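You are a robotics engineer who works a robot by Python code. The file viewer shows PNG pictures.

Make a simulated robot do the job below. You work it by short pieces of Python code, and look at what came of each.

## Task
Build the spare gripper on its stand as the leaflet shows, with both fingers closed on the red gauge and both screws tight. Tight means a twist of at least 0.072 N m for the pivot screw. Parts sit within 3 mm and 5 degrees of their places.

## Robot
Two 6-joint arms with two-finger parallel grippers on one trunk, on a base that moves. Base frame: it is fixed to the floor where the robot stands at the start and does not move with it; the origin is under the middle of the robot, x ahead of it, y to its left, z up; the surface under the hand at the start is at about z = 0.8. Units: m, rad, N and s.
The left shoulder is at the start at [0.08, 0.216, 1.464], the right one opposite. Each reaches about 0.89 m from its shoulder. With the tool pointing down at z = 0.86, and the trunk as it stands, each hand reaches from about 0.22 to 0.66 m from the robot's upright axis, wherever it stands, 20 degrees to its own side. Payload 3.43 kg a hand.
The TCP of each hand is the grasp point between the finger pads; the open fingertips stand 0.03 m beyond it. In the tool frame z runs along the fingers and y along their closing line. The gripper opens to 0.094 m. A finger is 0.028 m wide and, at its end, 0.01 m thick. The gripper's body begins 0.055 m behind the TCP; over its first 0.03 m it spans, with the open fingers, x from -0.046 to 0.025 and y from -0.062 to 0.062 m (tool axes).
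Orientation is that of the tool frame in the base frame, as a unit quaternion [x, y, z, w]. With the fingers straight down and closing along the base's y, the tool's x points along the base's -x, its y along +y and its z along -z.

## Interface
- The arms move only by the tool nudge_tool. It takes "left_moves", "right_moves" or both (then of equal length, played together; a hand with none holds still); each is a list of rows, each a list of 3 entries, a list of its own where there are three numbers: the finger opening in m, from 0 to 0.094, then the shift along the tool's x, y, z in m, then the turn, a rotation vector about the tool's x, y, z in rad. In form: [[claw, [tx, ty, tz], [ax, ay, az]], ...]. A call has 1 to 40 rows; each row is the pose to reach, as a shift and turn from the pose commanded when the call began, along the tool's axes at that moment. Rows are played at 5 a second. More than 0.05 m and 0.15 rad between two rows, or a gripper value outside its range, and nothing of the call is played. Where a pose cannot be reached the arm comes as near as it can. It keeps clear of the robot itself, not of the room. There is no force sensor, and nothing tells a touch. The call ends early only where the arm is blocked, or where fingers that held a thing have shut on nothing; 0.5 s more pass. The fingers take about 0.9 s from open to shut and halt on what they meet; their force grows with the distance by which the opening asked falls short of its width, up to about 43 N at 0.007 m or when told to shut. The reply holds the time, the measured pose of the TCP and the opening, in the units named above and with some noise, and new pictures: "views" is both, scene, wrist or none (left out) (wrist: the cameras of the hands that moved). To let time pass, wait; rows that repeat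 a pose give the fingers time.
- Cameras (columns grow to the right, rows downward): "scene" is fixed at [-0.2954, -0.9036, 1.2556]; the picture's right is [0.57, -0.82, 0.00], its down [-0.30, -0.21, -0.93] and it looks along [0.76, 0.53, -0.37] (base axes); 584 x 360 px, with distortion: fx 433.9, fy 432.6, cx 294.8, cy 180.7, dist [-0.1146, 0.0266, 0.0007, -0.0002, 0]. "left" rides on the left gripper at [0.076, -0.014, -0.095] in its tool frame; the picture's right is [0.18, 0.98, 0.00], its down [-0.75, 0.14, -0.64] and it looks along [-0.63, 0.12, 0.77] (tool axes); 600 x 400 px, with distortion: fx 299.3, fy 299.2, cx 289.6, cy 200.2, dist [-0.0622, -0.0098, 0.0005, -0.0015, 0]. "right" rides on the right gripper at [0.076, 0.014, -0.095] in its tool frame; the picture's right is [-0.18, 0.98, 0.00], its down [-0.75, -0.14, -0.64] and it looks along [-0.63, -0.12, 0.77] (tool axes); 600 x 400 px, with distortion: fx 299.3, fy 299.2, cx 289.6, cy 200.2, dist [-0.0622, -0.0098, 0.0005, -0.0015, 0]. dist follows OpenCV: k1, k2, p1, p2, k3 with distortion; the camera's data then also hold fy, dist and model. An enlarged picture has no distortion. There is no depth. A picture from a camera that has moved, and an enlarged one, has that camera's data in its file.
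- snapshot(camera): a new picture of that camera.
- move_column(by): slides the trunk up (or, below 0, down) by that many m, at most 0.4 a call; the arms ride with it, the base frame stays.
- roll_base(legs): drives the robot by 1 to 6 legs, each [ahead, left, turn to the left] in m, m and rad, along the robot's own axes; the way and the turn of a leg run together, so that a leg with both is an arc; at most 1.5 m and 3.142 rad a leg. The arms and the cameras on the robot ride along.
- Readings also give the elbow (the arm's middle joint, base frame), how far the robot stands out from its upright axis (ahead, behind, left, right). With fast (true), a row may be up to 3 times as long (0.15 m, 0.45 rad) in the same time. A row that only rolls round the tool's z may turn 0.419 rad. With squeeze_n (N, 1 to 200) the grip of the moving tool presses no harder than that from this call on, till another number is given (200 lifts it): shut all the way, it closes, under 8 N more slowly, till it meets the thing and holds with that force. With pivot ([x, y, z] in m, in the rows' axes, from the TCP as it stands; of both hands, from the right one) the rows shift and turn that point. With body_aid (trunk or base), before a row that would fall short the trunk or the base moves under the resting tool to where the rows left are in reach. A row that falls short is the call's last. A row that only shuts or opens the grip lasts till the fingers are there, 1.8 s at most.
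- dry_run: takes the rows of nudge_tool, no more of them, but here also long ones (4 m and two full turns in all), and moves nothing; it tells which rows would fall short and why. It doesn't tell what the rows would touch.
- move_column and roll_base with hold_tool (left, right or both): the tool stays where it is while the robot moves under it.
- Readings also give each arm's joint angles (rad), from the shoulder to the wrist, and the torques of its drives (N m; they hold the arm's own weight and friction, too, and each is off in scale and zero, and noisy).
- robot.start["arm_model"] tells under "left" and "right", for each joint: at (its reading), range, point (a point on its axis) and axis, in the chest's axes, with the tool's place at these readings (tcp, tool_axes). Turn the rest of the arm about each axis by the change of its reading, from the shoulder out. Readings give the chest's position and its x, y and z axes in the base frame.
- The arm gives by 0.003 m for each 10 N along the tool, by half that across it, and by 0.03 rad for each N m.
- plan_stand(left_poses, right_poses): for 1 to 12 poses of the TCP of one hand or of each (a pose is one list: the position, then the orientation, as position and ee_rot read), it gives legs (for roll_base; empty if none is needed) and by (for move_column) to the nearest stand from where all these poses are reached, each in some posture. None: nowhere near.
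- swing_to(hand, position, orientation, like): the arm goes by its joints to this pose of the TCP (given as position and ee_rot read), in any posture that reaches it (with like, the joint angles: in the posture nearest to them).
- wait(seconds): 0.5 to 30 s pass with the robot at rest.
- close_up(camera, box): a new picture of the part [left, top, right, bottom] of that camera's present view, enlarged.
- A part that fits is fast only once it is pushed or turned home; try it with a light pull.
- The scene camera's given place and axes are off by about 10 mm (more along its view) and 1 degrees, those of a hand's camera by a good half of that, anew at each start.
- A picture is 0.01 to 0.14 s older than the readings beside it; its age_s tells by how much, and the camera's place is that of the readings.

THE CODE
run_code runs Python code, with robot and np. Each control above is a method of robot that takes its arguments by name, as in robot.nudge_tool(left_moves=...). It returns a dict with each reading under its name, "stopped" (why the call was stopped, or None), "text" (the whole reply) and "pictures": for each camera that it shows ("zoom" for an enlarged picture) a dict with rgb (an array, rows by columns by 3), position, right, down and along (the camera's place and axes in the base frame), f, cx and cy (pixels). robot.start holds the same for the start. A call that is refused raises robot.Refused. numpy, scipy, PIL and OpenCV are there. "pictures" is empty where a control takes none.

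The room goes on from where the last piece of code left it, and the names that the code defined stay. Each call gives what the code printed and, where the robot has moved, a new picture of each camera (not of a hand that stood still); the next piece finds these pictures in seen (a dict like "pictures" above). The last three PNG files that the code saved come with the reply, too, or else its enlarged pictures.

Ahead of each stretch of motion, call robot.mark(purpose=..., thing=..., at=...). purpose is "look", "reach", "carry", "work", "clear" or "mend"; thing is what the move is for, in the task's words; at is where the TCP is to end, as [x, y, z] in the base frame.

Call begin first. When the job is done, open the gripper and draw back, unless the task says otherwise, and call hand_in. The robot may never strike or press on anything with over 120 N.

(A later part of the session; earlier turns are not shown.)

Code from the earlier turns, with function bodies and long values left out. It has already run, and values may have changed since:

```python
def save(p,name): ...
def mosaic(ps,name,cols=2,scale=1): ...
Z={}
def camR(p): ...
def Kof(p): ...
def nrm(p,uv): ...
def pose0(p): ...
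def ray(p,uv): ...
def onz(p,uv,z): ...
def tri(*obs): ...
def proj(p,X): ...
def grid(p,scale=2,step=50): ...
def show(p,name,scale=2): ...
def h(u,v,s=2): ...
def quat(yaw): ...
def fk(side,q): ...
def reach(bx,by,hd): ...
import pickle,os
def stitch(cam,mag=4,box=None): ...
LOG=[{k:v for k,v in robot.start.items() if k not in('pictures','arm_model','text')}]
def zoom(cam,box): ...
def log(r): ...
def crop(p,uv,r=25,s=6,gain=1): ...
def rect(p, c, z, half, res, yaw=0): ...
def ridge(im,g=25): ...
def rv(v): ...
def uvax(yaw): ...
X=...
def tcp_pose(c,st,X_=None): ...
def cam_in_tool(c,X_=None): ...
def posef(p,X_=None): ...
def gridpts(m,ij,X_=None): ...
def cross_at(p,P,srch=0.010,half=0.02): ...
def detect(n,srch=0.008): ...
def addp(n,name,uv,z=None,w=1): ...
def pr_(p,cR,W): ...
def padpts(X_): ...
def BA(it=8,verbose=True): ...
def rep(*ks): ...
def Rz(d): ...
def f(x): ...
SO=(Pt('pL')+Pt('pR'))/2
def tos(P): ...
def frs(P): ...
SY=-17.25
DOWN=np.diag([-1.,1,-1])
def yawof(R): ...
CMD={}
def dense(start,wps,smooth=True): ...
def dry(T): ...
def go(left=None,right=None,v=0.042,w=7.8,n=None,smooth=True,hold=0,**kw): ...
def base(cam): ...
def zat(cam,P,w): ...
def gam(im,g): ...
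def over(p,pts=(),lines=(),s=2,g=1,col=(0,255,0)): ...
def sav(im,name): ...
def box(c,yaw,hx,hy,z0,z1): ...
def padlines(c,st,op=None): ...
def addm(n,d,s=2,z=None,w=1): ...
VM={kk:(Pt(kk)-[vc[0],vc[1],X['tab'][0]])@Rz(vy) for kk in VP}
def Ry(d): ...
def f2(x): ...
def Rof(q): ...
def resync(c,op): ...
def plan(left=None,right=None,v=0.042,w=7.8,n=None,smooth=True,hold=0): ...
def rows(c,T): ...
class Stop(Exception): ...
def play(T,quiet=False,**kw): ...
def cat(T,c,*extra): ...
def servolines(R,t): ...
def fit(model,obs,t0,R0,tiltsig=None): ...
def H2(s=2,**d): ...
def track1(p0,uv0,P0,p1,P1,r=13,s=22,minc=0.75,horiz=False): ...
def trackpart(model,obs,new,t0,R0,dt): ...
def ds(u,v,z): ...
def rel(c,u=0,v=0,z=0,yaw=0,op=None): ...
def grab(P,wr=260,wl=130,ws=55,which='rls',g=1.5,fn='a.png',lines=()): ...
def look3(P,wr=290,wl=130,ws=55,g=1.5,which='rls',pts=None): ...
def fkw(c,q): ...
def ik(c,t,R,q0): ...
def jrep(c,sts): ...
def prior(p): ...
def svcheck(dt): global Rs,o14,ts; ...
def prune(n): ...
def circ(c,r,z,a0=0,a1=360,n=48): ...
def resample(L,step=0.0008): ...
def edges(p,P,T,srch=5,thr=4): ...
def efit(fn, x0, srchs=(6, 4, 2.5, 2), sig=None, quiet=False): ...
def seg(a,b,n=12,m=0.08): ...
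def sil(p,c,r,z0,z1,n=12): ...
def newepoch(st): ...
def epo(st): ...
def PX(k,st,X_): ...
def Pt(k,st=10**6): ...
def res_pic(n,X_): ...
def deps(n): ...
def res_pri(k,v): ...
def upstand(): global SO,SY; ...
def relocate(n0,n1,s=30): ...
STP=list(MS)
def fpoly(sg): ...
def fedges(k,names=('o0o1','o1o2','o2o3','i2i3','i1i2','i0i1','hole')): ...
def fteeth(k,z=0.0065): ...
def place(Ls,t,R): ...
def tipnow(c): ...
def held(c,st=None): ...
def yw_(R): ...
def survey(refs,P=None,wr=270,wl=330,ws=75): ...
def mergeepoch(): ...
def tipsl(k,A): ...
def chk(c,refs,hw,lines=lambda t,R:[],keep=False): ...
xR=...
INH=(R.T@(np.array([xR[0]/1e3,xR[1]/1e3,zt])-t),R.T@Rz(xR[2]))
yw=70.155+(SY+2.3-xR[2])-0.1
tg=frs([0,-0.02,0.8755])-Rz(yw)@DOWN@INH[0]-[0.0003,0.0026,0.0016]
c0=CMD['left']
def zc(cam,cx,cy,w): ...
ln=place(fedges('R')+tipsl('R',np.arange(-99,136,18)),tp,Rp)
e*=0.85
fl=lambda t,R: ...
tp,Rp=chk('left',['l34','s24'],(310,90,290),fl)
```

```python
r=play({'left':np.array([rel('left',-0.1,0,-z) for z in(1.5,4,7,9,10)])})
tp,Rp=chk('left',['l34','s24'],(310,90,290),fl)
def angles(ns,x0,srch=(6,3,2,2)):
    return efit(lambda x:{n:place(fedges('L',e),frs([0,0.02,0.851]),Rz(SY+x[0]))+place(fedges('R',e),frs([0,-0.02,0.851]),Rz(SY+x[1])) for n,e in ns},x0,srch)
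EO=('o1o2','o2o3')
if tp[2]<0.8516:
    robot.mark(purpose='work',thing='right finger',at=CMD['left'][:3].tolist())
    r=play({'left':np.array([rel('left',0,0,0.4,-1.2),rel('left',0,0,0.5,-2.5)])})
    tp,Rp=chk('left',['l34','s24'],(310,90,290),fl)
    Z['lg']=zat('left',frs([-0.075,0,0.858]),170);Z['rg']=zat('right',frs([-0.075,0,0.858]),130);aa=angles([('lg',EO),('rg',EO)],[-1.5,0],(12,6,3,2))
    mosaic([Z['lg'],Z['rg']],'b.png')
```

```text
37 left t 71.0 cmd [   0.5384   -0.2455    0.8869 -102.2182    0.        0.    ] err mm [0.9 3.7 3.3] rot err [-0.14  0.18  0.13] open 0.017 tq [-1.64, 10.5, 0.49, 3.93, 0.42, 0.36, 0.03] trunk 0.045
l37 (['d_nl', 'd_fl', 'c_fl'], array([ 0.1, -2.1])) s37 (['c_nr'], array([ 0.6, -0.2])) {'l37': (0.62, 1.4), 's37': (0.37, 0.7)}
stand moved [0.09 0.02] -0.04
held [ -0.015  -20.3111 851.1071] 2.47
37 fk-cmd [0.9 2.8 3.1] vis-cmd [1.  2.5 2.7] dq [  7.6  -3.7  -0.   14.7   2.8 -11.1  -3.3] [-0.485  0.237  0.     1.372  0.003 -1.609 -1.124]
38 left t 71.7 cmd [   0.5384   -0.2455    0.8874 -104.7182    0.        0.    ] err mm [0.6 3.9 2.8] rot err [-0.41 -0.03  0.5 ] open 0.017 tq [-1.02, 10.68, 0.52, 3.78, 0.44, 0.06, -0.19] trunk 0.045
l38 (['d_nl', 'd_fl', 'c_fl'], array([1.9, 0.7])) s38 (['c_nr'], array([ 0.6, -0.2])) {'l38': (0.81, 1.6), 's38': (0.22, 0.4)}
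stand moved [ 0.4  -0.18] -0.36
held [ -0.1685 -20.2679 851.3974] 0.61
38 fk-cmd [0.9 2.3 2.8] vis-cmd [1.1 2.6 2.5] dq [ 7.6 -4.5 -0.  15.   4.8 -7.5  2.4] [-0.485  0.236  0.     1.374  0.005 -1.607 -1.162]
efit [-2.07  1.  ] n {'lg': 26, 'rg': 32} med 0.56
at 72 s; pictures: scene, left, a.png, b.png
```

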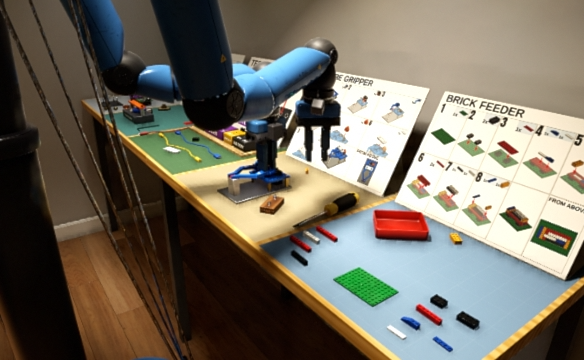

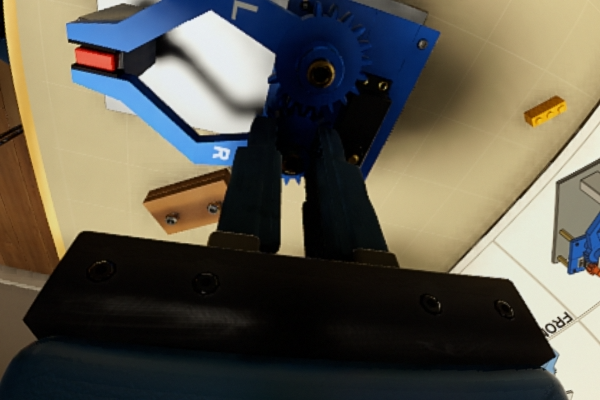

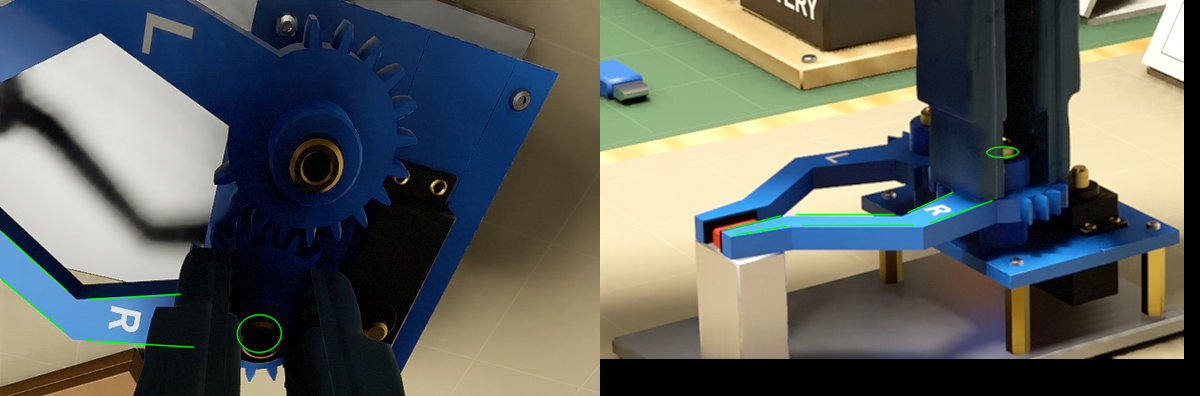

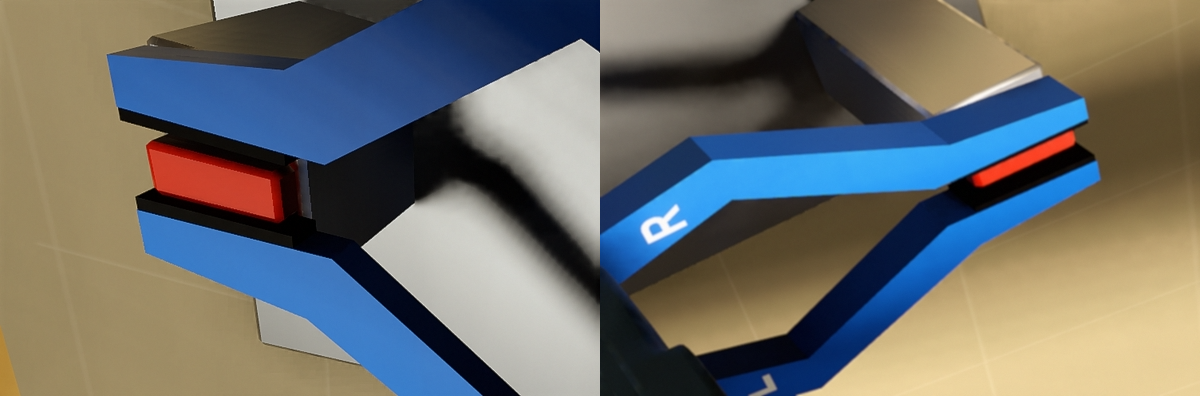

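```python
robot.mark(purpose='clear',thing='right finger',at=rel('left',0,0,32)[:3].tolist())
r=play({'left':np.array([rel('left',0.2,0.3,0.7,0.35),rel('left',0.2,0.3,0.7,0.35,op=0.028)])})
pn=Pt('pin');tg=np.array([pn[0]-0.0003,pn[1]-0.0022,0.859]);c0=CMD['left']
robot.mark(purpose='reach',thing='pinion',at=[pn[0],pn[1],0.839])
r=go(left=[[c0[0],c0[1],0.926,c0[3],0.028],[c0[0]+0.012,c0[1]+0.012,0.93,c0[3]+8,0.028],[tg[0],tg[1],0.915,-24,0.028],[*tg,-18,0.028]])
Z['L40']=stitch('left',4,[0,0,600,250]);print(detect('L40',0.004));BA(4,verbose=['L40']);prune('L40');BA(3,verbose=['L40']);zt=X['tab'][0]
Z['l40']=zc('left',295,135,130);sav(over(Z['l40'],pts=[pn],g=1.2),'a.png')
mosaic([rect(Z[n],pn,zt+0.008,0.02,0.0001,SY) for n in('l40','L1','l_pin')],'b.png',3)
st=survey(['s24','r24']);Z['rg']=zat('right',frs([-0.075,0,0.858]),130);aa=angles([('rg',EO),('s40',EO)],[-1.8,0.6],(4,3,2))
Z['r40b']=zat('right',frs([0.025,-0.02,0.855]),80);Z['s40b']=zat('scene',frs([0.025,-0.02,0.855]),36)
mosaic([Z[n] for n in('rg','s40','r40b','s40b')],'c.png')
```

```text
39 left t 72.7 cmd [   0.5387   -0.2452    0.8881 -104.3682    0.028     0.    ] err mm [0.5 3.4 1.8] rot err [-0.39  0.13  0.15] open 0.0279 tq [-0.07, 11.58, 0.55, 4.36, 0.03, 0.1, -0.04] trunk 0.045
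40 left t 76.0 cmd [  0.6342  -0.161    0.859  -18.       0.028    0.    ] err mm [0.9 1.8 1.5] rot err [-0.08  0.24  0.39] open 0.0279 tq [-0.73, 13.03, 0.38, 4.75, -0.03, 0.08, -0.01] trunk 0.045
{'tan': 8, 'green': 1}
{'L40': (0.3, 0.8)}
{'L40': (0.3, 0.8)}
s40 (['c_nr'], array([ 0.3, -0.1]))
r40 (['d_fl'], array([ 2.1, -0.9]))
{'s40': (0.2, 0.3), 'r40': (0.14, 0.2)}
stand [ 0.5454 -0.2245  0.8728] -17.52
efit [-2.5   0.48] n {'rg': 43, 's40': 44} med 0.50
at 76 s; pictures: scene, left, a.png, b.png, c.png
```

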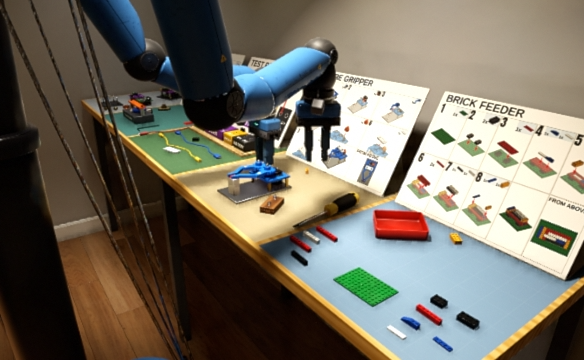

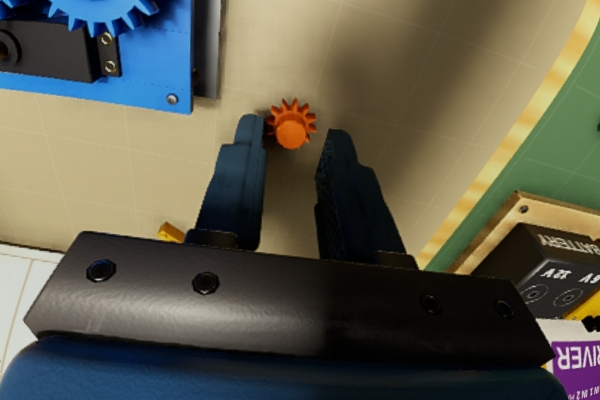

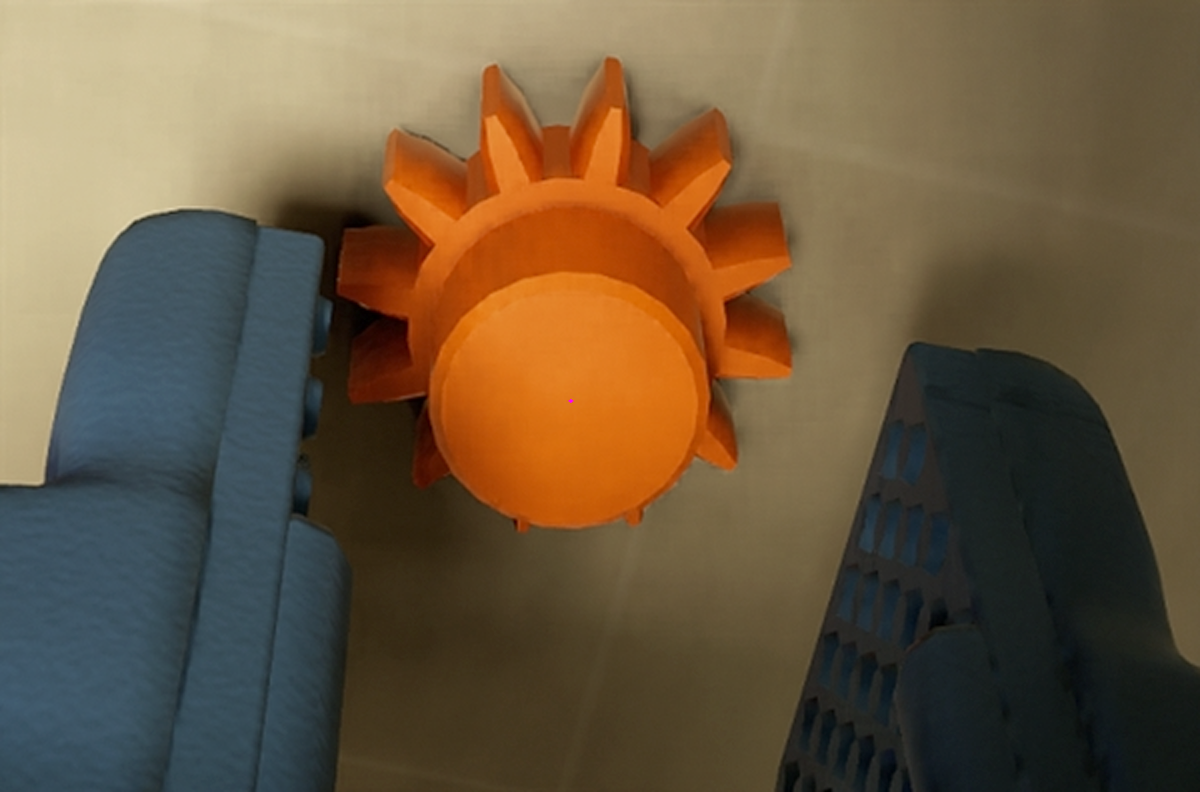

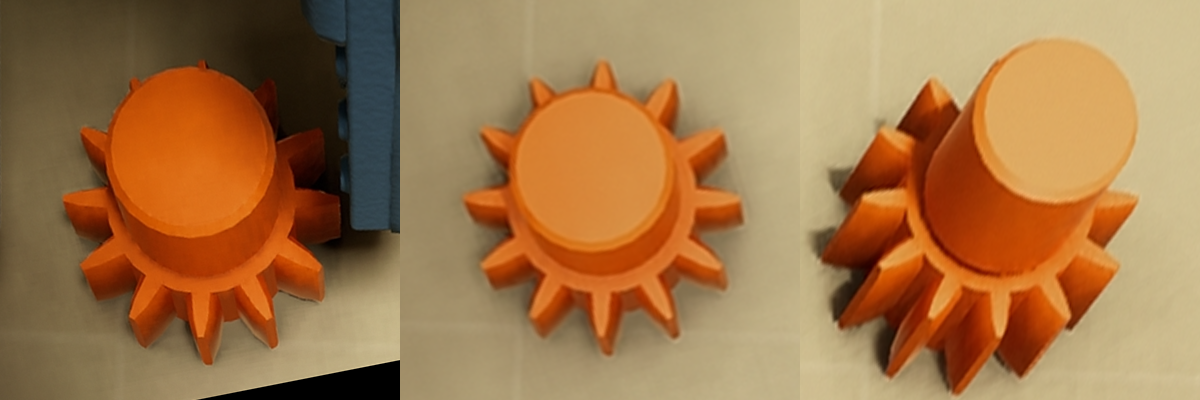

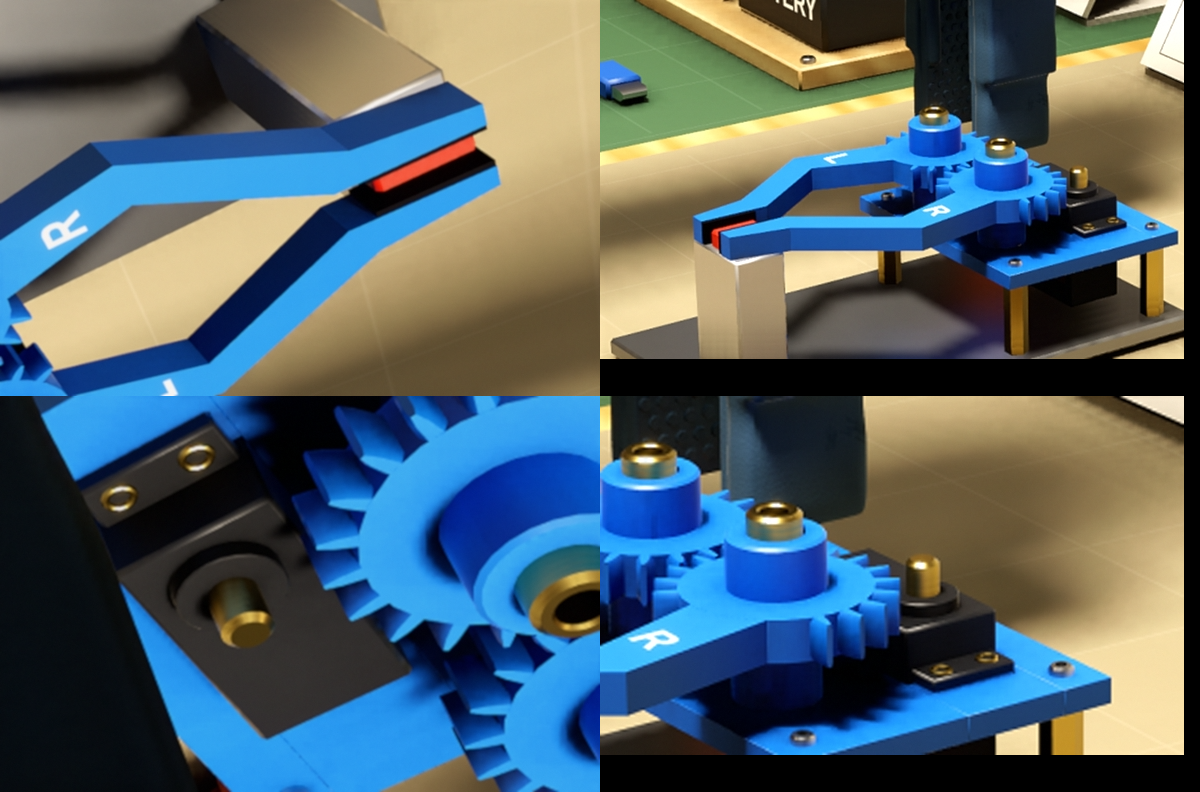

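```python
mergeepoch();BA(3,verbose=False);upstand();print(SO,SY)
def pteeth(A=np.arange(0,360,30),z=0.0075): return [np.array([[0.0097,-0.0011,z],[0.0137,-0.0002,z],[0.0137,0.0002,z],[0.0097,0.0011,z]])@Rz(a).T for a in A]
xp=efit(lambda x:{n:[circ(x[:2]/1e3,x[3]/1e3,zt+x[2]/1e3)] for n in('l40','l_pin','r_pin','L1')},[*pn[:2]*1000,17.7,7.3],(2,2,1.5))
xp2=efit(lambda x:{'l40':[circ(x[:2]/1e3,xp[3]/1e3,zt+xp[2]/1e3)]},xp[:2],(2,1.5))
for uv in[(495,119),(614,111),(386,183),(730,166),(338,291),(789,265),(790,373)]:
    q=onz(Z['l40'],h(*uv),zt+0.008)[:2]-xp2/1e3;print(round(np.degrees(np.arctan2(q[1],q[0]))%30,1),round(np.linalg.norm(q)*1000,1),end='; ')
Z['l40s']=zc('left',60,45,130)
xs=efit(lambda x:{n:sil(Z[n],frs([x[0]/1e3,x[1]/1e3,0]),x[2]/1e3,0.8515,0.8555)+sil(Z[n],frs([x[3]/1e3,x[4]/1e3,0]),0.009,0.861,0.868) for n in('r40b','s40b')},[32,-20,3,0,-20],(6,4,2));print(xs[:2]-xs[3:])
print(tos(onz(Z['L40'],proj(Z['L40'],frs([0.047,0.037,0.8393]))[0],0.8393)))
tg=CMD['left'][:3]+np.array([xp2[0]/1e3,xp2[1]/1e3,zt+0.0092])-tipnow('left');print(tg)
r=play(cat(plan(left=[[*tg,-18,0.028]],n=3),'left',[*tg,-18,0]),squeeze_n=22)
Z['l41']=zc('left',292,145,130);Z['L41']=stitch('left',4,[0,0,600,250]);print(detect('L41',0.003));BA(4,verbose=['L41']);zt=X['tab'][0]
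robot.mark(purpose='carry',thing='pinion',at=frs([0.032,-0.02,0.89]).tolist())
r=go(left=[rel('left',0,0,7)],n=2)
Z['l42']=zc('left',292,145,130)
sav(over(Z['l41'],g=1.6,lines=[circ(xp2/1e3,xp[3]/1e3,zt+xp[2]/1e3)]+place(pteeth(),[*xp2/1e3,zt],Rz(SY+1)))[:,300:900],'a.png');sav(gam(Z['l42']['rgb'],1.6)[:,150:450],'b.png')
```

```text
[ 0.5457 -0.2247  0.8728] -18.052587850252703
efit [ 634.7  -158.88   17.98    7.32] n {'l40': 36, 'l_pin': 38, 'r_pin': 36, 'L1': 41} med 0.23
efit [ 634.66 -158.88] n {'l40': 35} med 0.23
10.6 13.6; 12.1 13.7; 11.5 13.9; 10.7 13.8; 12.0 13.7; 10.9 13.7; 11.7 13.8; efit [ 32.23 -18.81   3.01   0.16 -19.4 ] n {'r40b': 31, 's40b': 41} med 0.23
[32.0686  0.59  ]
[0.047  0.037  0.8393]
[ 0.6345 -0.1605  0.8367]
41 left t 78.0 cmd [  0.6345  -0.1605   0.8367 -18.       0.       0.    ] err mm [0.9 3.  2.2] rot err [-0.23  0.04  0.39] open 0.0146 tq [0.4, 12.4, 0.65, 3.73, -0.04, 0.21, -0.07] trunk 0.045
{'tan': 8}
{'L41': (0.23, 4.8)}
42 left t 78.8 cmd [  0.6345  -0.1605   0.8437 -18.       0.       0.    ] err mm [-0.7  2.7  0.9] rot err [-0.1   0.13  0.39] open 0.0147 tq [-0.28, 14.05, 0.49, 4.25, 0.03, 0.11, -0.02] trunk 0.045
at 79 s; pictures: scene, left, a.png, b.png
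```

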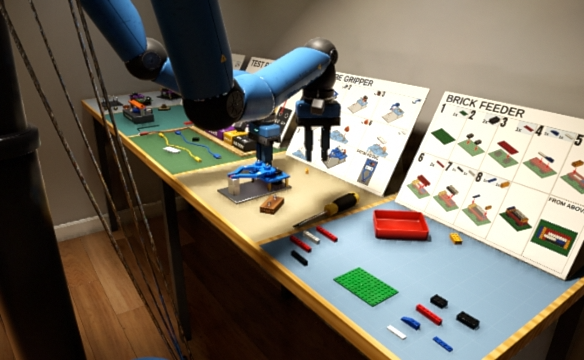

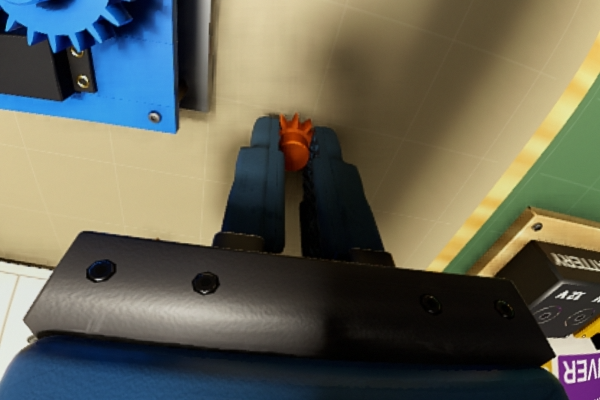

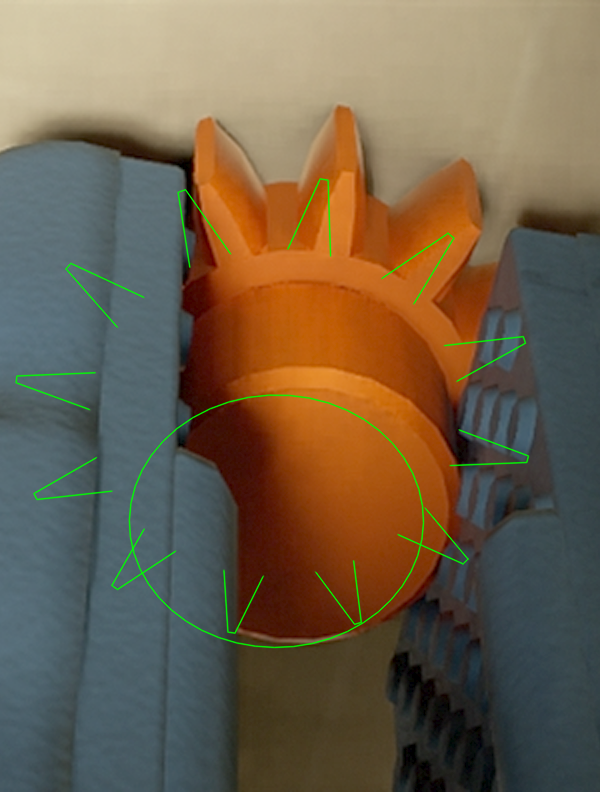

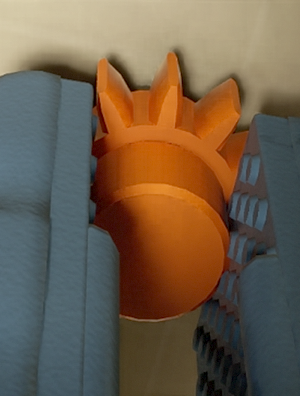

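```python
prune('L41');BA(3,verbose=False);zt=X['tab'][0]
c=onz(Z['l41'],h(602,513),zt+0.018)
xp2=efit(lambda x:{'l41':[circ(x[:2]/1e3,xp[3]/1e3,zt+0.018,-30,185)]},c[:2]*1000,(3,2,1.5))
ph=[]
for uv in[(505,183),(648,172),(775,231)]:
    q=onz(Z['l41'],h(*uv),zt+0.008)[:2]-xp2/1e3;ph.append(np.degrees(np.arctan2(q[1],q[0]))%30)
print(ph);ph=np.mean(ph)-30
t,R=tcp_pose('left',41);INH=(R.T@(np.array([*xp2/1e3,zt])-t),R.T@Rz(ph));print(INH[0],yawof(R))
yw=-18+(-17.8-0.8-ph);tg=frs([0.0322,-0.0191,0.8615])-Rz(yw)@DOWN@INH[0]-[0.0005,0.0026,0.0016];c0=CMD['left']
r=go(left=[[c0[0]-0.002,c0[1]-0.004,0.915,yw,0],[tg[0]+0.012,tg[1]+0.012,0.922,yw,0],[tg[0],tg[1],0.913,yw,0],[*tg,yw,0]],v=0.025)
st=len(LOG)-1;Z['l43']=zc('left',300,105,310);Z['L43']=stitch('left',4,[0,0,600,250]);print(detect('L43',0.004));BA(4,verbose=['L43'])
tp,Rp=held('left');print(tos(tp)*1000,yw_(Rp)-SY)
pl=lambda t,R:place(pteeth()+[circ((0,0),0.0073,0.018)],t,R)
sav(over(Z['l43'],pts=[Pt(k) for k in STP],g=1.5),'a.png')
Z['r43']=zat('right',frs([0.012,-0.018,0.857]),140);Z['s43']=zat('scene',frs([0.018,-0.005,0.855]),50)
sav(over(Z['r43'],pts=[Pt(k) for k in STP],lines=pl(tp,Rp),g=1.4),'b.png');sav(over(Z['s43'],pts=[Pt(k) for k in STP],lines=pl(tp,Rp),g=1.4),'c.png')
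```

```text
efit [ 634.32 -157.6 ] n {'l41': 43} med 0.21
[np.float64(12.908620399490559), np.float64(13.265747106389796), np.float64(13.106586720916425)]
[0.001  0.0002 0.0383] -17.754494413194156
43 left t 81.2 cmd [  0.5708  -0.2559   0.8982 -19.6937   0.       0.    ] err mm [-1.1  2.3  3. ] rot err [0.15 0.21 0.58] open 0.0147 tq [0.23, 13.58, 0.69, 4.74, 0.02, 0.12, -0.11] trunk 0.045
{'tan': 20}
{'L43': (0.27, 0.8)}
[ 31.828  -19.5715 862.1868] -0.29832994691865267
at 81 s; pictures: scene, left, a.png, b.png, c.png
```

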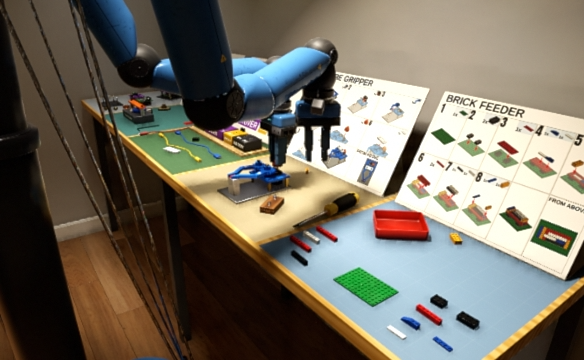

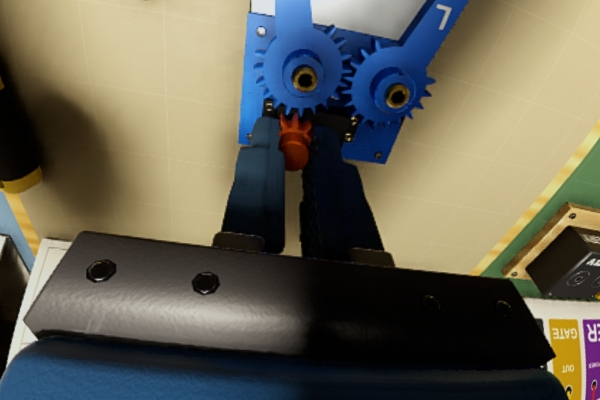

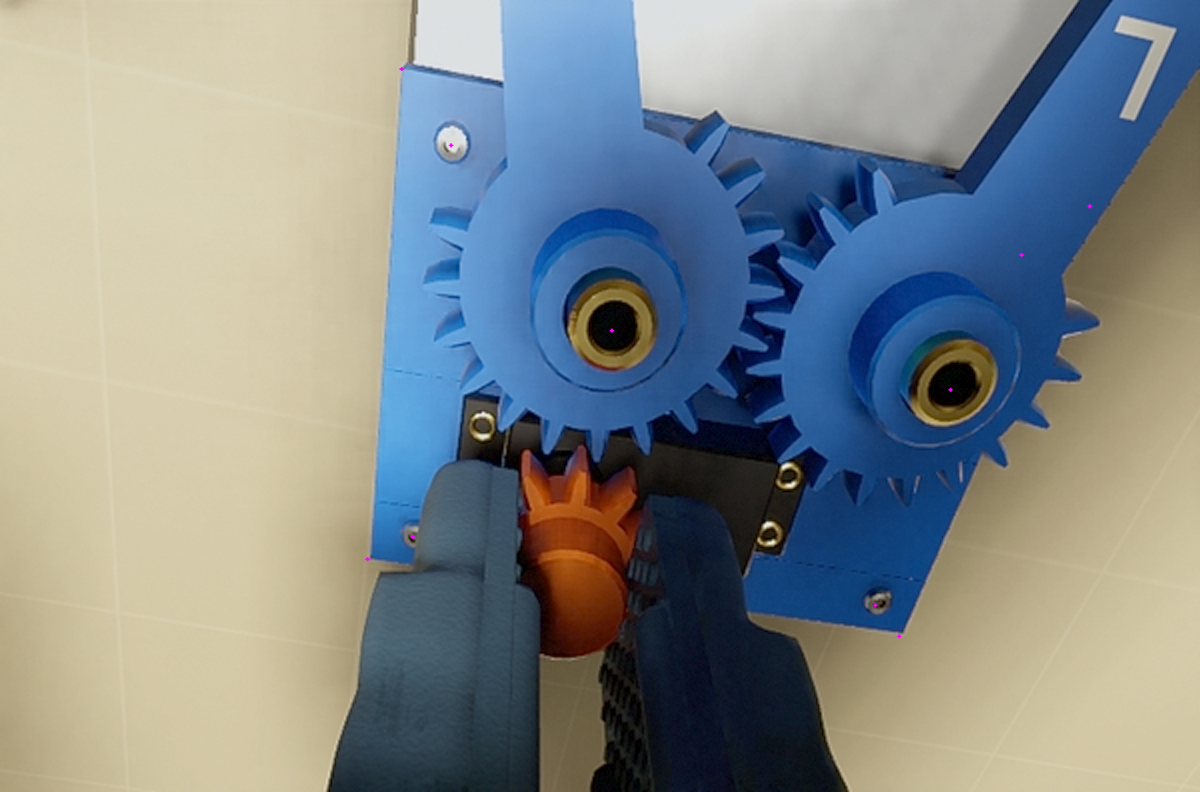

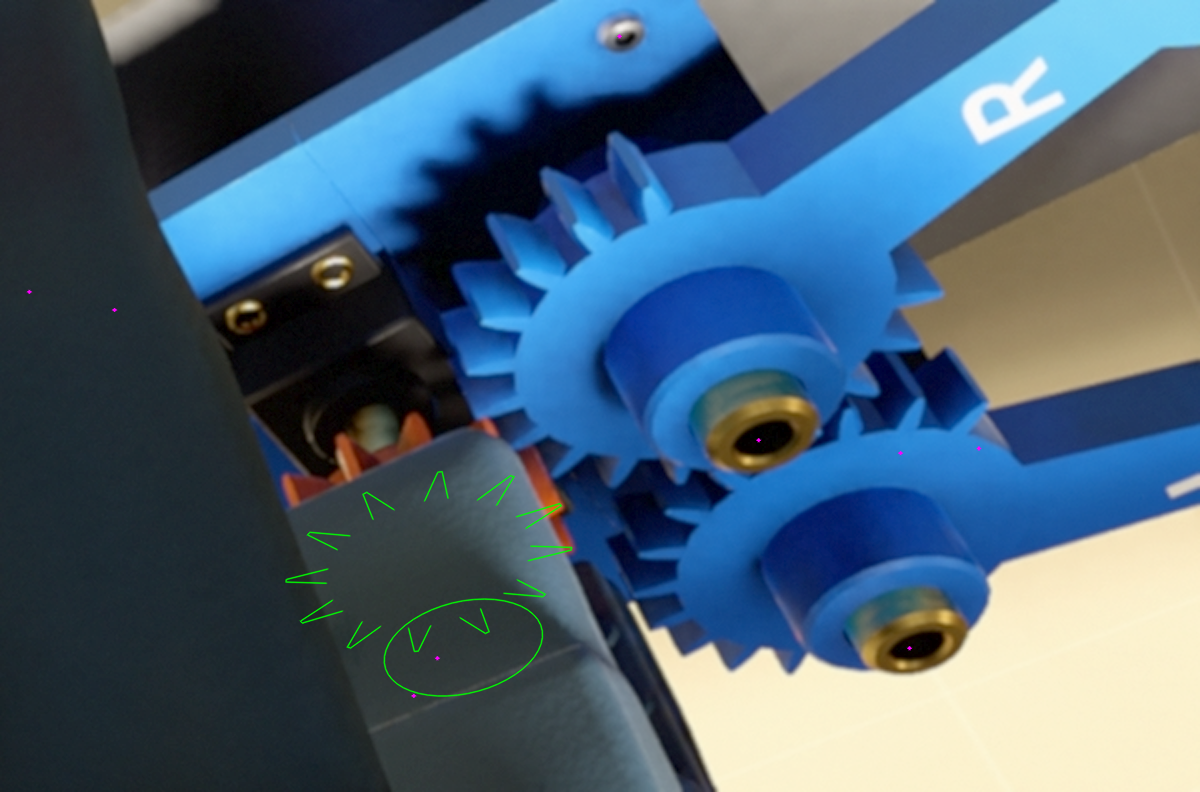

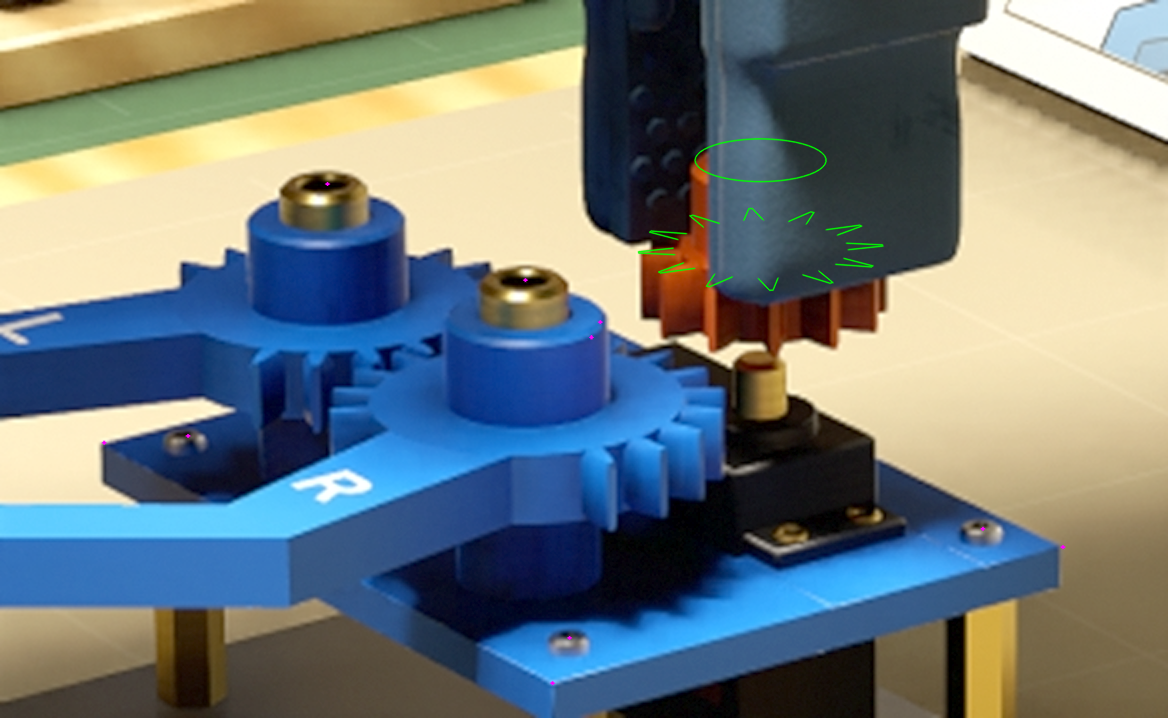

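```python
newepoch(40)
addm('l43',dict(c_nr=(403,68),d_nr=(452,143),pR=(611,326),pL=(951,385),c_fr=(370,558),d_fl=(877,602),c_fl=(900,632)))
addm('r43',dict(d_nr=(623,37),pR=(762,437),pL=(913,646)),w=0.7)
addm('s43',dict(c_nl=(102,444),d_nl=(185,437),pL=(324,184),pR=(524,280),d_nr=(568,638),c_nr=(552,684),d_fr=(981,528),c_fr=(1058,545)))
Z['R43']=stitch('right',4,[0,0,600,300]);print(detect('R43',0.003));BA(5,verbose=['l43','r43','s43','R43']);upstand();print(SO,SY)
ts,Rs=fit(VM,{'l43':H2(v_rn=(482,426),v_ln=(789,475),v_lf=(769,534)),'r43':H2(v_rn=(332,273),v_rf=(246,317)),'s43':H2(v_rn=(790,533),v_rf=(863,516),v_sh=(759,359))},frs([0.032,-0.009,0.811]),Rz(SY),0.001)
sh=ts+Rs@[0,-0.011,0.0457];print(tos(sh)*1000)
tp,Rp=held('left');print(tos(tp)*1000,yw_(Rp)-SY);e=(tos(sh)-tos(tp))[:2]*1000;print(e);assert np.abs(e).max()<2
r=play({'left':np.array([rel('left',*e,-z) for z in(1,2.5,4.0)])})
tp,Rp=chk('left',['l43','s43'],(300,105,310),pl)
```

```text
{'tan': 10, 'blue': 4, 'green': 2}
{'l43': (1.14, 2.2), 'r43': (0.44, 1.5), 's43': (0.38, 0.8), 'R43': (0.15, 0.6)}
[ 0.5454 -0.2245  0.8727] -17.82357995272279
fit [ 0.573  -0.2426  0.8113] yaw -17.99 up [0.0001 0.0001] maxres 1.3
[ 31.7907 -19.8529 857.0459]
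[ 32.086  -19.7961 862.2735] -0.5285772360077132
[-0.2953 -0.0568]
44 left t 82.2 cmd [  0.5705  -0.2559   0.8942 -19.6937   0.       0.    ] err mm [-0.1  1.1  2.5] rot err [0.13 0.09 0.58] open 0.0147 tq [-0.12, 13.41, 0.53, 4.39, 0.05, 0.11, -0.04] trunk 0.045
l44 (['c_nr', 'd_nr', 'pR', 'pL', 'c_fr', 'd_fl', 'c_fl'], array([ 1. , -3.1])) s44 (['c_nl', 'd_nl', 'pL', 'pR', 'd_nr', 'c_nr', 'd_fr'], array([-0.1, -0.5])) {'l44': (0.75, 3.4), 's44': (0.32, 0.6)}
stand moved [0.04 0.11] -0.08
held [ 31.4445 -20.2146 858.2726] -0.53
44 fk-cmd [-1.1  2.3  1.7] vis-cmd [-0.3  2.   2.4] dq [  2.4  -3.8   0.   10.9  -0.2 -13.2   4.6] [-0.466  0.333  0.     1.253  0.    -1.592  0.3  ]
at 82 s; pictures: scene, left, a.png
```

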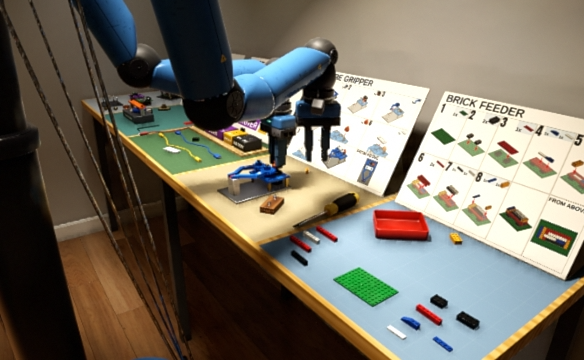

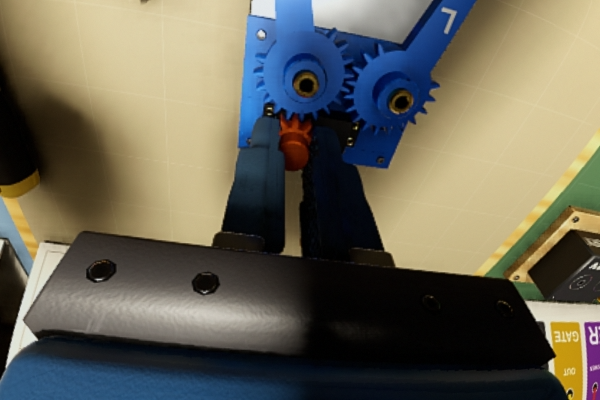

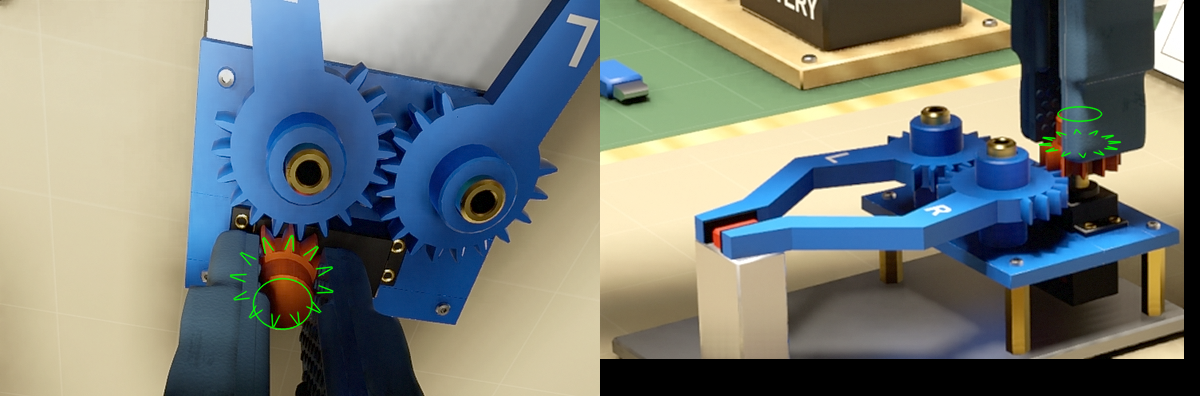

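```python
robot.mark(purpose='work',thing='pinion',at=frs([0.032,-0.02,0.888]).tolist())
r=play({'left':np.array([rel('left',0.25,0.25,-z) for z in(1,2.5,4.2,6)])})
tp,Rp=chk('left',['l43','s43'],(300,105,310),pl)
mosaic([gam(zat('scene',frs([0.03,-0.02,0.855]),28)['rgb'],1.6),gam(zc('left',292,130,130)['rgb'],1.5)],'b.png')
```

```text
45 left t 83.2 cmd [  0.5708  -0.2557   0.8882 -19.6937   0.       0.    ] err mm [0.3 1.8 6. ] rot err [0.27 0.19 0.58] open 0.0147 tq [-0.7, 10.49, 0.38, 3.03, 0.05, 0.64, 0.04] trunk 0.045
l45 (['c_nr', 'd_nr', 'pR', 'pL', 'c_fr', 'd_fl', 'c_fl'], array([-0.6,  2.6])) s45 (['c_nl', 'd_nl', 'pL', 'pR', 'd_nr', 'c_nr', 'd_fr'], array([-0. , -0.5])) {'l45': (0.59, 3.3), 's45': (0.15, 0.7)}
stand moved [0.34 0.25] -0.04
held [ 32.441  -19.6119 856.2374] -0.48
45 fk-cmd [1.7 1.6 5.9] vis-cmd [0.6 2.1 6.3] dq [  4.7   2.4   0.   14.9  -0.2 -22.4   3.3] [-0.463  0.342  0.     1.234  0.    -1.581  0.298]
at 83 s; pictures: scene, a.png, b.png
```

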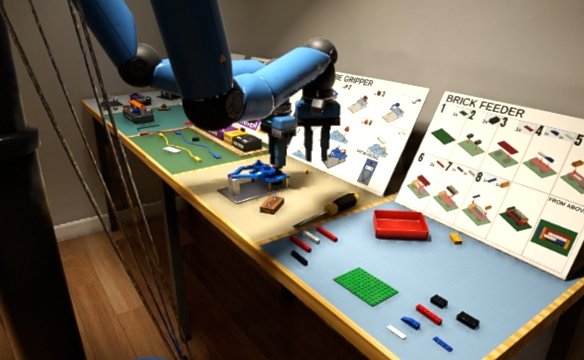

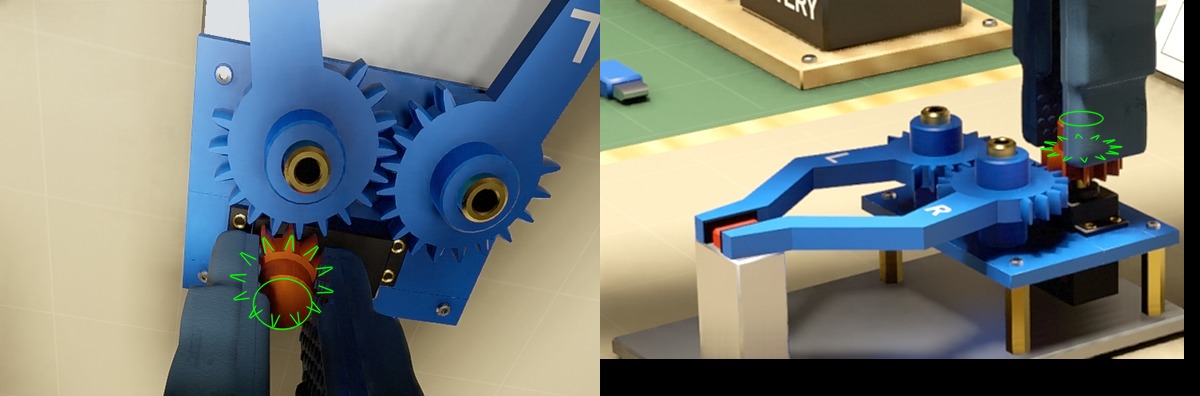

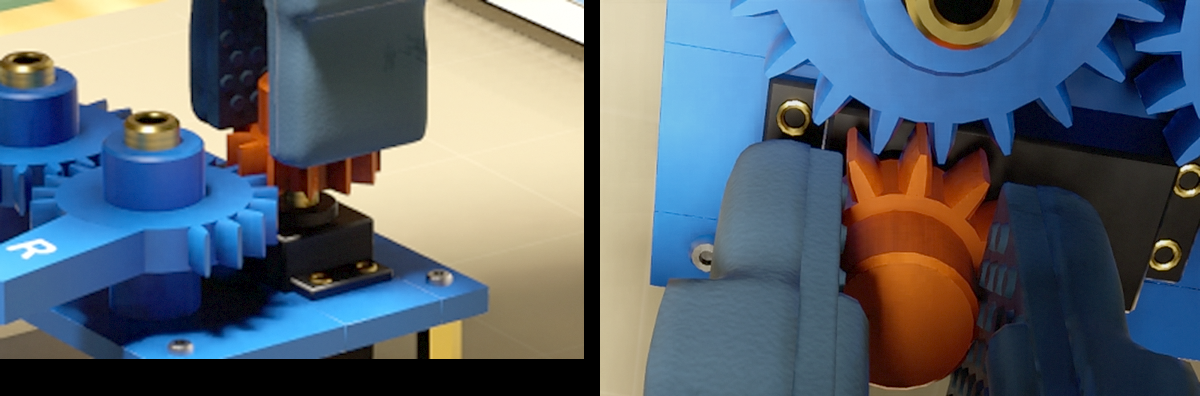

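```python
o43={'l43':H2(v_rn=(482,426),v_ln=(789,475),v_lf=(769,534)),'r43':H2(v_rn=(332,273),v_rf=(246,317)),'s43':H2(v_rn=(790,533),v_rf=(863,516))};ts43,Rs43=ts,Rs
def pinchk():
    st=len(LOG)-1;Z['r%d'%st]=zat('right',frs([0.012,-0.018,0.857]),140);Z['s%db'%st]=zat('scene',frs([0.018,-0.005,0.855]),50)
    print(relocate('r43','r%d'%st),relocate('s43','s%db'%st));BA(3,verbose=False);upstand()
    o=trackpart(VM,o43,['l%d'%st,'r%d'%st,'s%db'%st],ts43,Rs43,0);t,R=fit(VM,o,ts43,Rs43,0.001);print('shaft',tos(t+R@[0,-0.011,0.0457])*1000,'pinion',tos(held('left')[0])*1000)
    tp,Rp=held('left');L=place([seg([0.0138,0,0],[0.0138,0,0.008],2,0)@Rz(a).T for a in range(120,331,30)],tp,Rp)
    mosaic([over(zat(c,frs([0.03,-0.02,0.856]),w),lines=L,g=1.6,s=1) for c,w in(('scene',20),('right',60))],'b.png')
t,R=fit(VM,o43,ts43,Rs43,0.001);print('shaft before',tos(t+R@[0,-0.011,0.0457])*1000)
pinchk()
```

```text
fit [ 0.573  -0.2426  0.8114] yaw -17.99 up [0.0001 0.0001] maxres 1.1
shaft before [ 31.7756 -19.8519 857.102 ]
(['d_nr', 'pR', 'pL'], array([-0.9,  0.5])) (['c_nl', 'd_nl', 'pL', 'pR', 'd_nr', 'c_nr', 'd_fr', 'c_fr'], array([ 0.5, -0.2]))
{'l45': ['v_rn', 'v_ln', 'v_lf'], 'r45': ['v_rn', 'v_rf'], 's45b': ['v_rn', 'v_rf']}
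fit [ 0.5733 -0.2426  0.8113] yaw -17.88 up [ 0. -0.] maxres 1.1
shaft [ 32.0829 -19.7554 857.0331] pinion [ 32.4428 -19.6167 856.2396]
at 83 s; pictures: b.png
```

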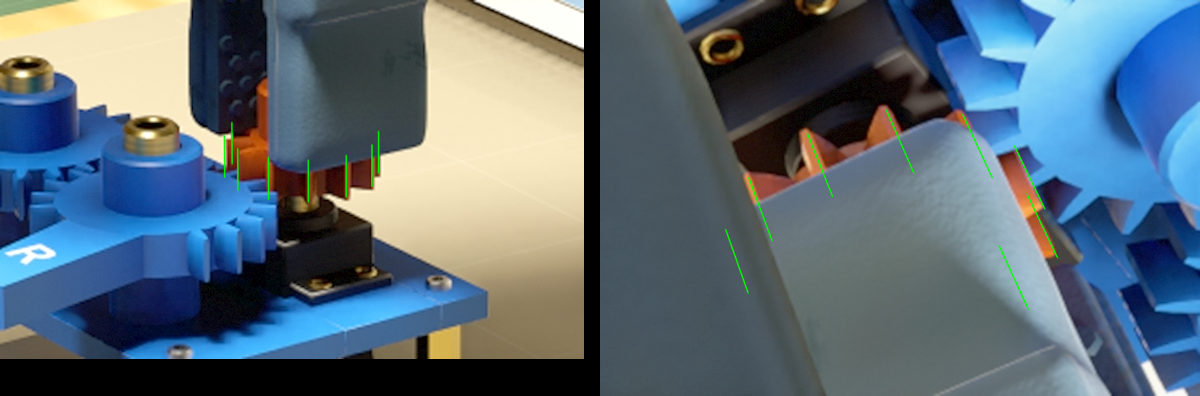

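```python
r=play({'left':np.array([rel('left',-0.6,-0.1,0),rel('left',-1.0,-0.15,-0.7),rel('left',-1.0,-0.15,-2)])})
tp,Rp=chk('left',['l43','s43'],(300,105,310),pl);pinchk();os.remove('a.png')
```

```text
46 left t 84.1 cmd [  0.5698  -0.2556   0.8862 -19.6937   0.       0.    ] err mm [1.2 1.5 4.4] rot err [0.13 0.09 0.58] open 0.0147 tq [-1.26, 10.79, 0.58, 3.61, -0.07, 0.16, 0.07] trunk 0.045
l46 (['c_nr', 'd_nr', 'pR', 'pL', 'd_fl', 'c_fl'], array([-1.1,  3.4])) s46 (['c_nl', 'd_nl', 'pL', 'pR', 'd_nr', 'c_nr', 'd_fr'], array([-0.2, -0.3])) {'l46': (0.68, 3.5), 's46': (0.17, 0.5)}
stand moved [0.21 0.17] 0.0
held [ 31.5519 -19.8837 851.6439] -0.49
46 fk-cmd [1.6 1.7 3.6] vis-cmd [0.6 2.  3.7] dq [  4.7   1.5  -0.    9.2  -0.2 -13.8   4.3] [-0.464  0.339  0.     1.225  0.    -1.567  0.3  ]
(['d_nr', 'pR', 'pL'], array([-0.8,  0.1])) (['c_nl', 'd_nl', 'pL', 'pR', 'd_nr', 'c_nr', 'd_fr'], array([ 0.5, -0.1]))
{'l46': ['v_lf'], 's46b': ['v_rn', 'v_rf']}
fit [ 0.5732 -0.2426  0.8111] yaw -17.81 up [0.0001 0.    ] maxres 0.3
shaft [ 31.9845 -19.796  856.7823] pinion [ 31.5546 -19.8875 851.6414]
at 84 s; pictures: scene, left, b.png
```

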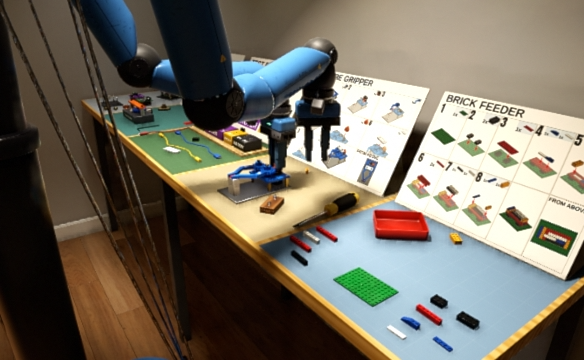

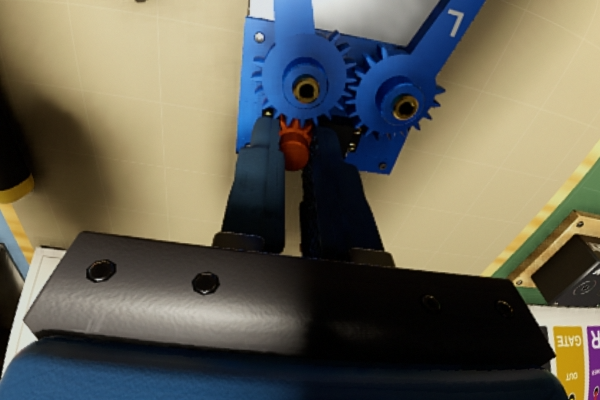

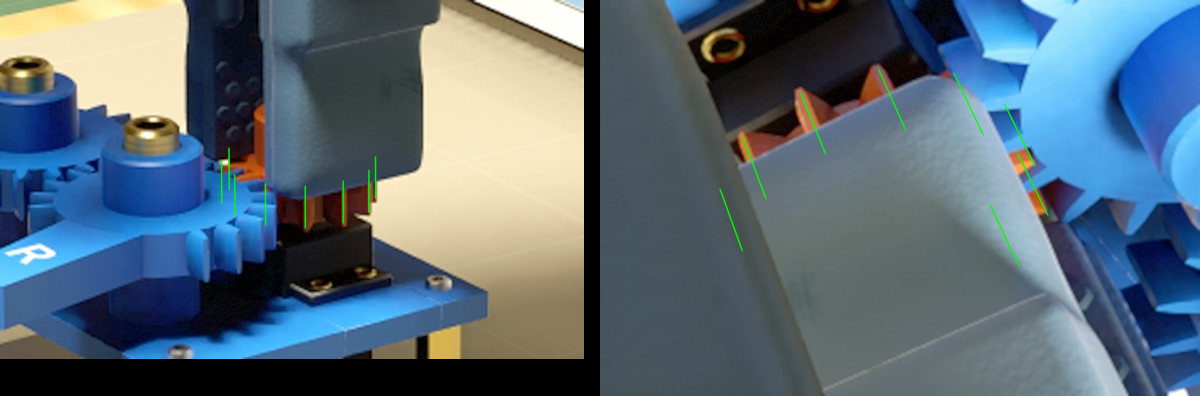

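```python
r=play({'left':np.array([rel('left',0,0,-1.5),rel('left',-0.1,0,-3.2),rel('left',-0.2,0,-5)])})
tp,Rp=chk('left',['l43','s43'],(300,105,310),pl);pinchk();os.replace('b.png','c.png')
r=play({'left':np.array([rel('left',0.3,0,3),rel('left',0.6,0,6),rel('left',0.7,0,8)])})
tp,Rp=chk('left',['l43','s43'],(300,105,310),pl);pinchk();os.remove('a.png')
```

```text
47 left t 84.9 cmd [  0.5696  -0.2555   0.8812 -19.6937   0.       0.    ] err mm [1.3 1.4 9.3] rot err [0.13 0.09 0.58] open 0.0147 tq [-0.7, 8.52, 0.44, 2.03, 0.16, 0.56, -0.02] trunk 0.045
l47 (['c_nr', 'd_nr', 'pR', 'pL', 'd_fl', 'c_fl'], array([-2.3,  4.2])) s47 (['c_nl', 'd_nl', 'pL', 'pR', 'd_nr', 'c_nr', 'd_fr'], array([-0.2, -0.3])) {'l47': (0.46, 2.7), 's47': (0.22, 0.7)}
stand moved [0.27 0.19] -0.03
held [ 31.6014 -19.8865 851.5479] -0.47
47 fk-cmd [2.3 1.2 7.8] vis-cmd [0.9 1.9 8.6] dq [  4.8   2.8   0.   20.5  -0.2 -27.4   4.2] [-0.464  0.342  0.     1.218  0.    -1.564  0.3  ]
(['d_nr', 'pR', 'pL'], array([-4.3,  2. ])) (['c_nl', 'd_nl', 'pL', 'pR', 'd_nr', 'c_nr', 'd_fr'], array([ 0.5, -0.1]))
{'l47': ['v_lf'], 's47b': ['v_rn', 'v_rf']}
fit [ 0.5734 -0.2426  0.811 ] yaw -17.72 up [0.0001 0.    ] maxres 0.3
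shaft [ 32.0865 -19.7383 856.6731] pinion [ 31.5966 -19.8922 851.5457]
48 left t 85.6 cmd [  0.5703  -0.2557   0.8892 -19.6937   0.       0.    ] err mm [0.8 1.5 1.4] rot err [0.15 0.21 0.58] open 0.0147 tq [-0.23, 12.24, 0.57, 4.89, 0.03, -0.05, -0.06] trunk 0.045
l48 (['c_nr', 'd_nr', 'pR', 'pL', 'd_fl', 'c_fl'], array([0.8, 0. ])) s48 (['c_nl', 'd_nl', 'pL', 'pR', 'd_nr', 'c_nr', 'd_fr'], array([-0.1, -0.5])) {'l48': (0.58, 2.5), 's48': (0.29, 0.6)}
stand moved [0.16 0.2 ] -0.02
held [ 31.6741 -19.926  851.7261] -0.47
48 fk-cmd [0.3 2.4 0.9] vis-cmd [0.4 2.  0.8] dq [ 4.4 -0.8 -0.   4.1 -0.2 -8.4  4.7] [-0.464  0.337  0.     1.229  0.    -1.571  0.3  ]
(['d_nr', 'pR', 'pL'], array([-1.3,  0.8])) (['c_nl', 'd_nl', 'pL', 'pR', 'd_nr', 'c_nr', 'd_fr', 'c_fr'], array([ 0.4, -0.1]))
{'l48': ['v_ln', 'v_lf'], 's48b': ['v_rn', 'v_rf']}
fit [ 0.5734 -0.2426  0.811 ] yaw -17.62 up [0.0001 0.    ] maxres 0.7
shaft [ 32.1347 -19.7354 856.7398] pinion [ 31.6757 -19.9304 851.7245]
at 86 s; pictures: scene, c.png, b.png
```

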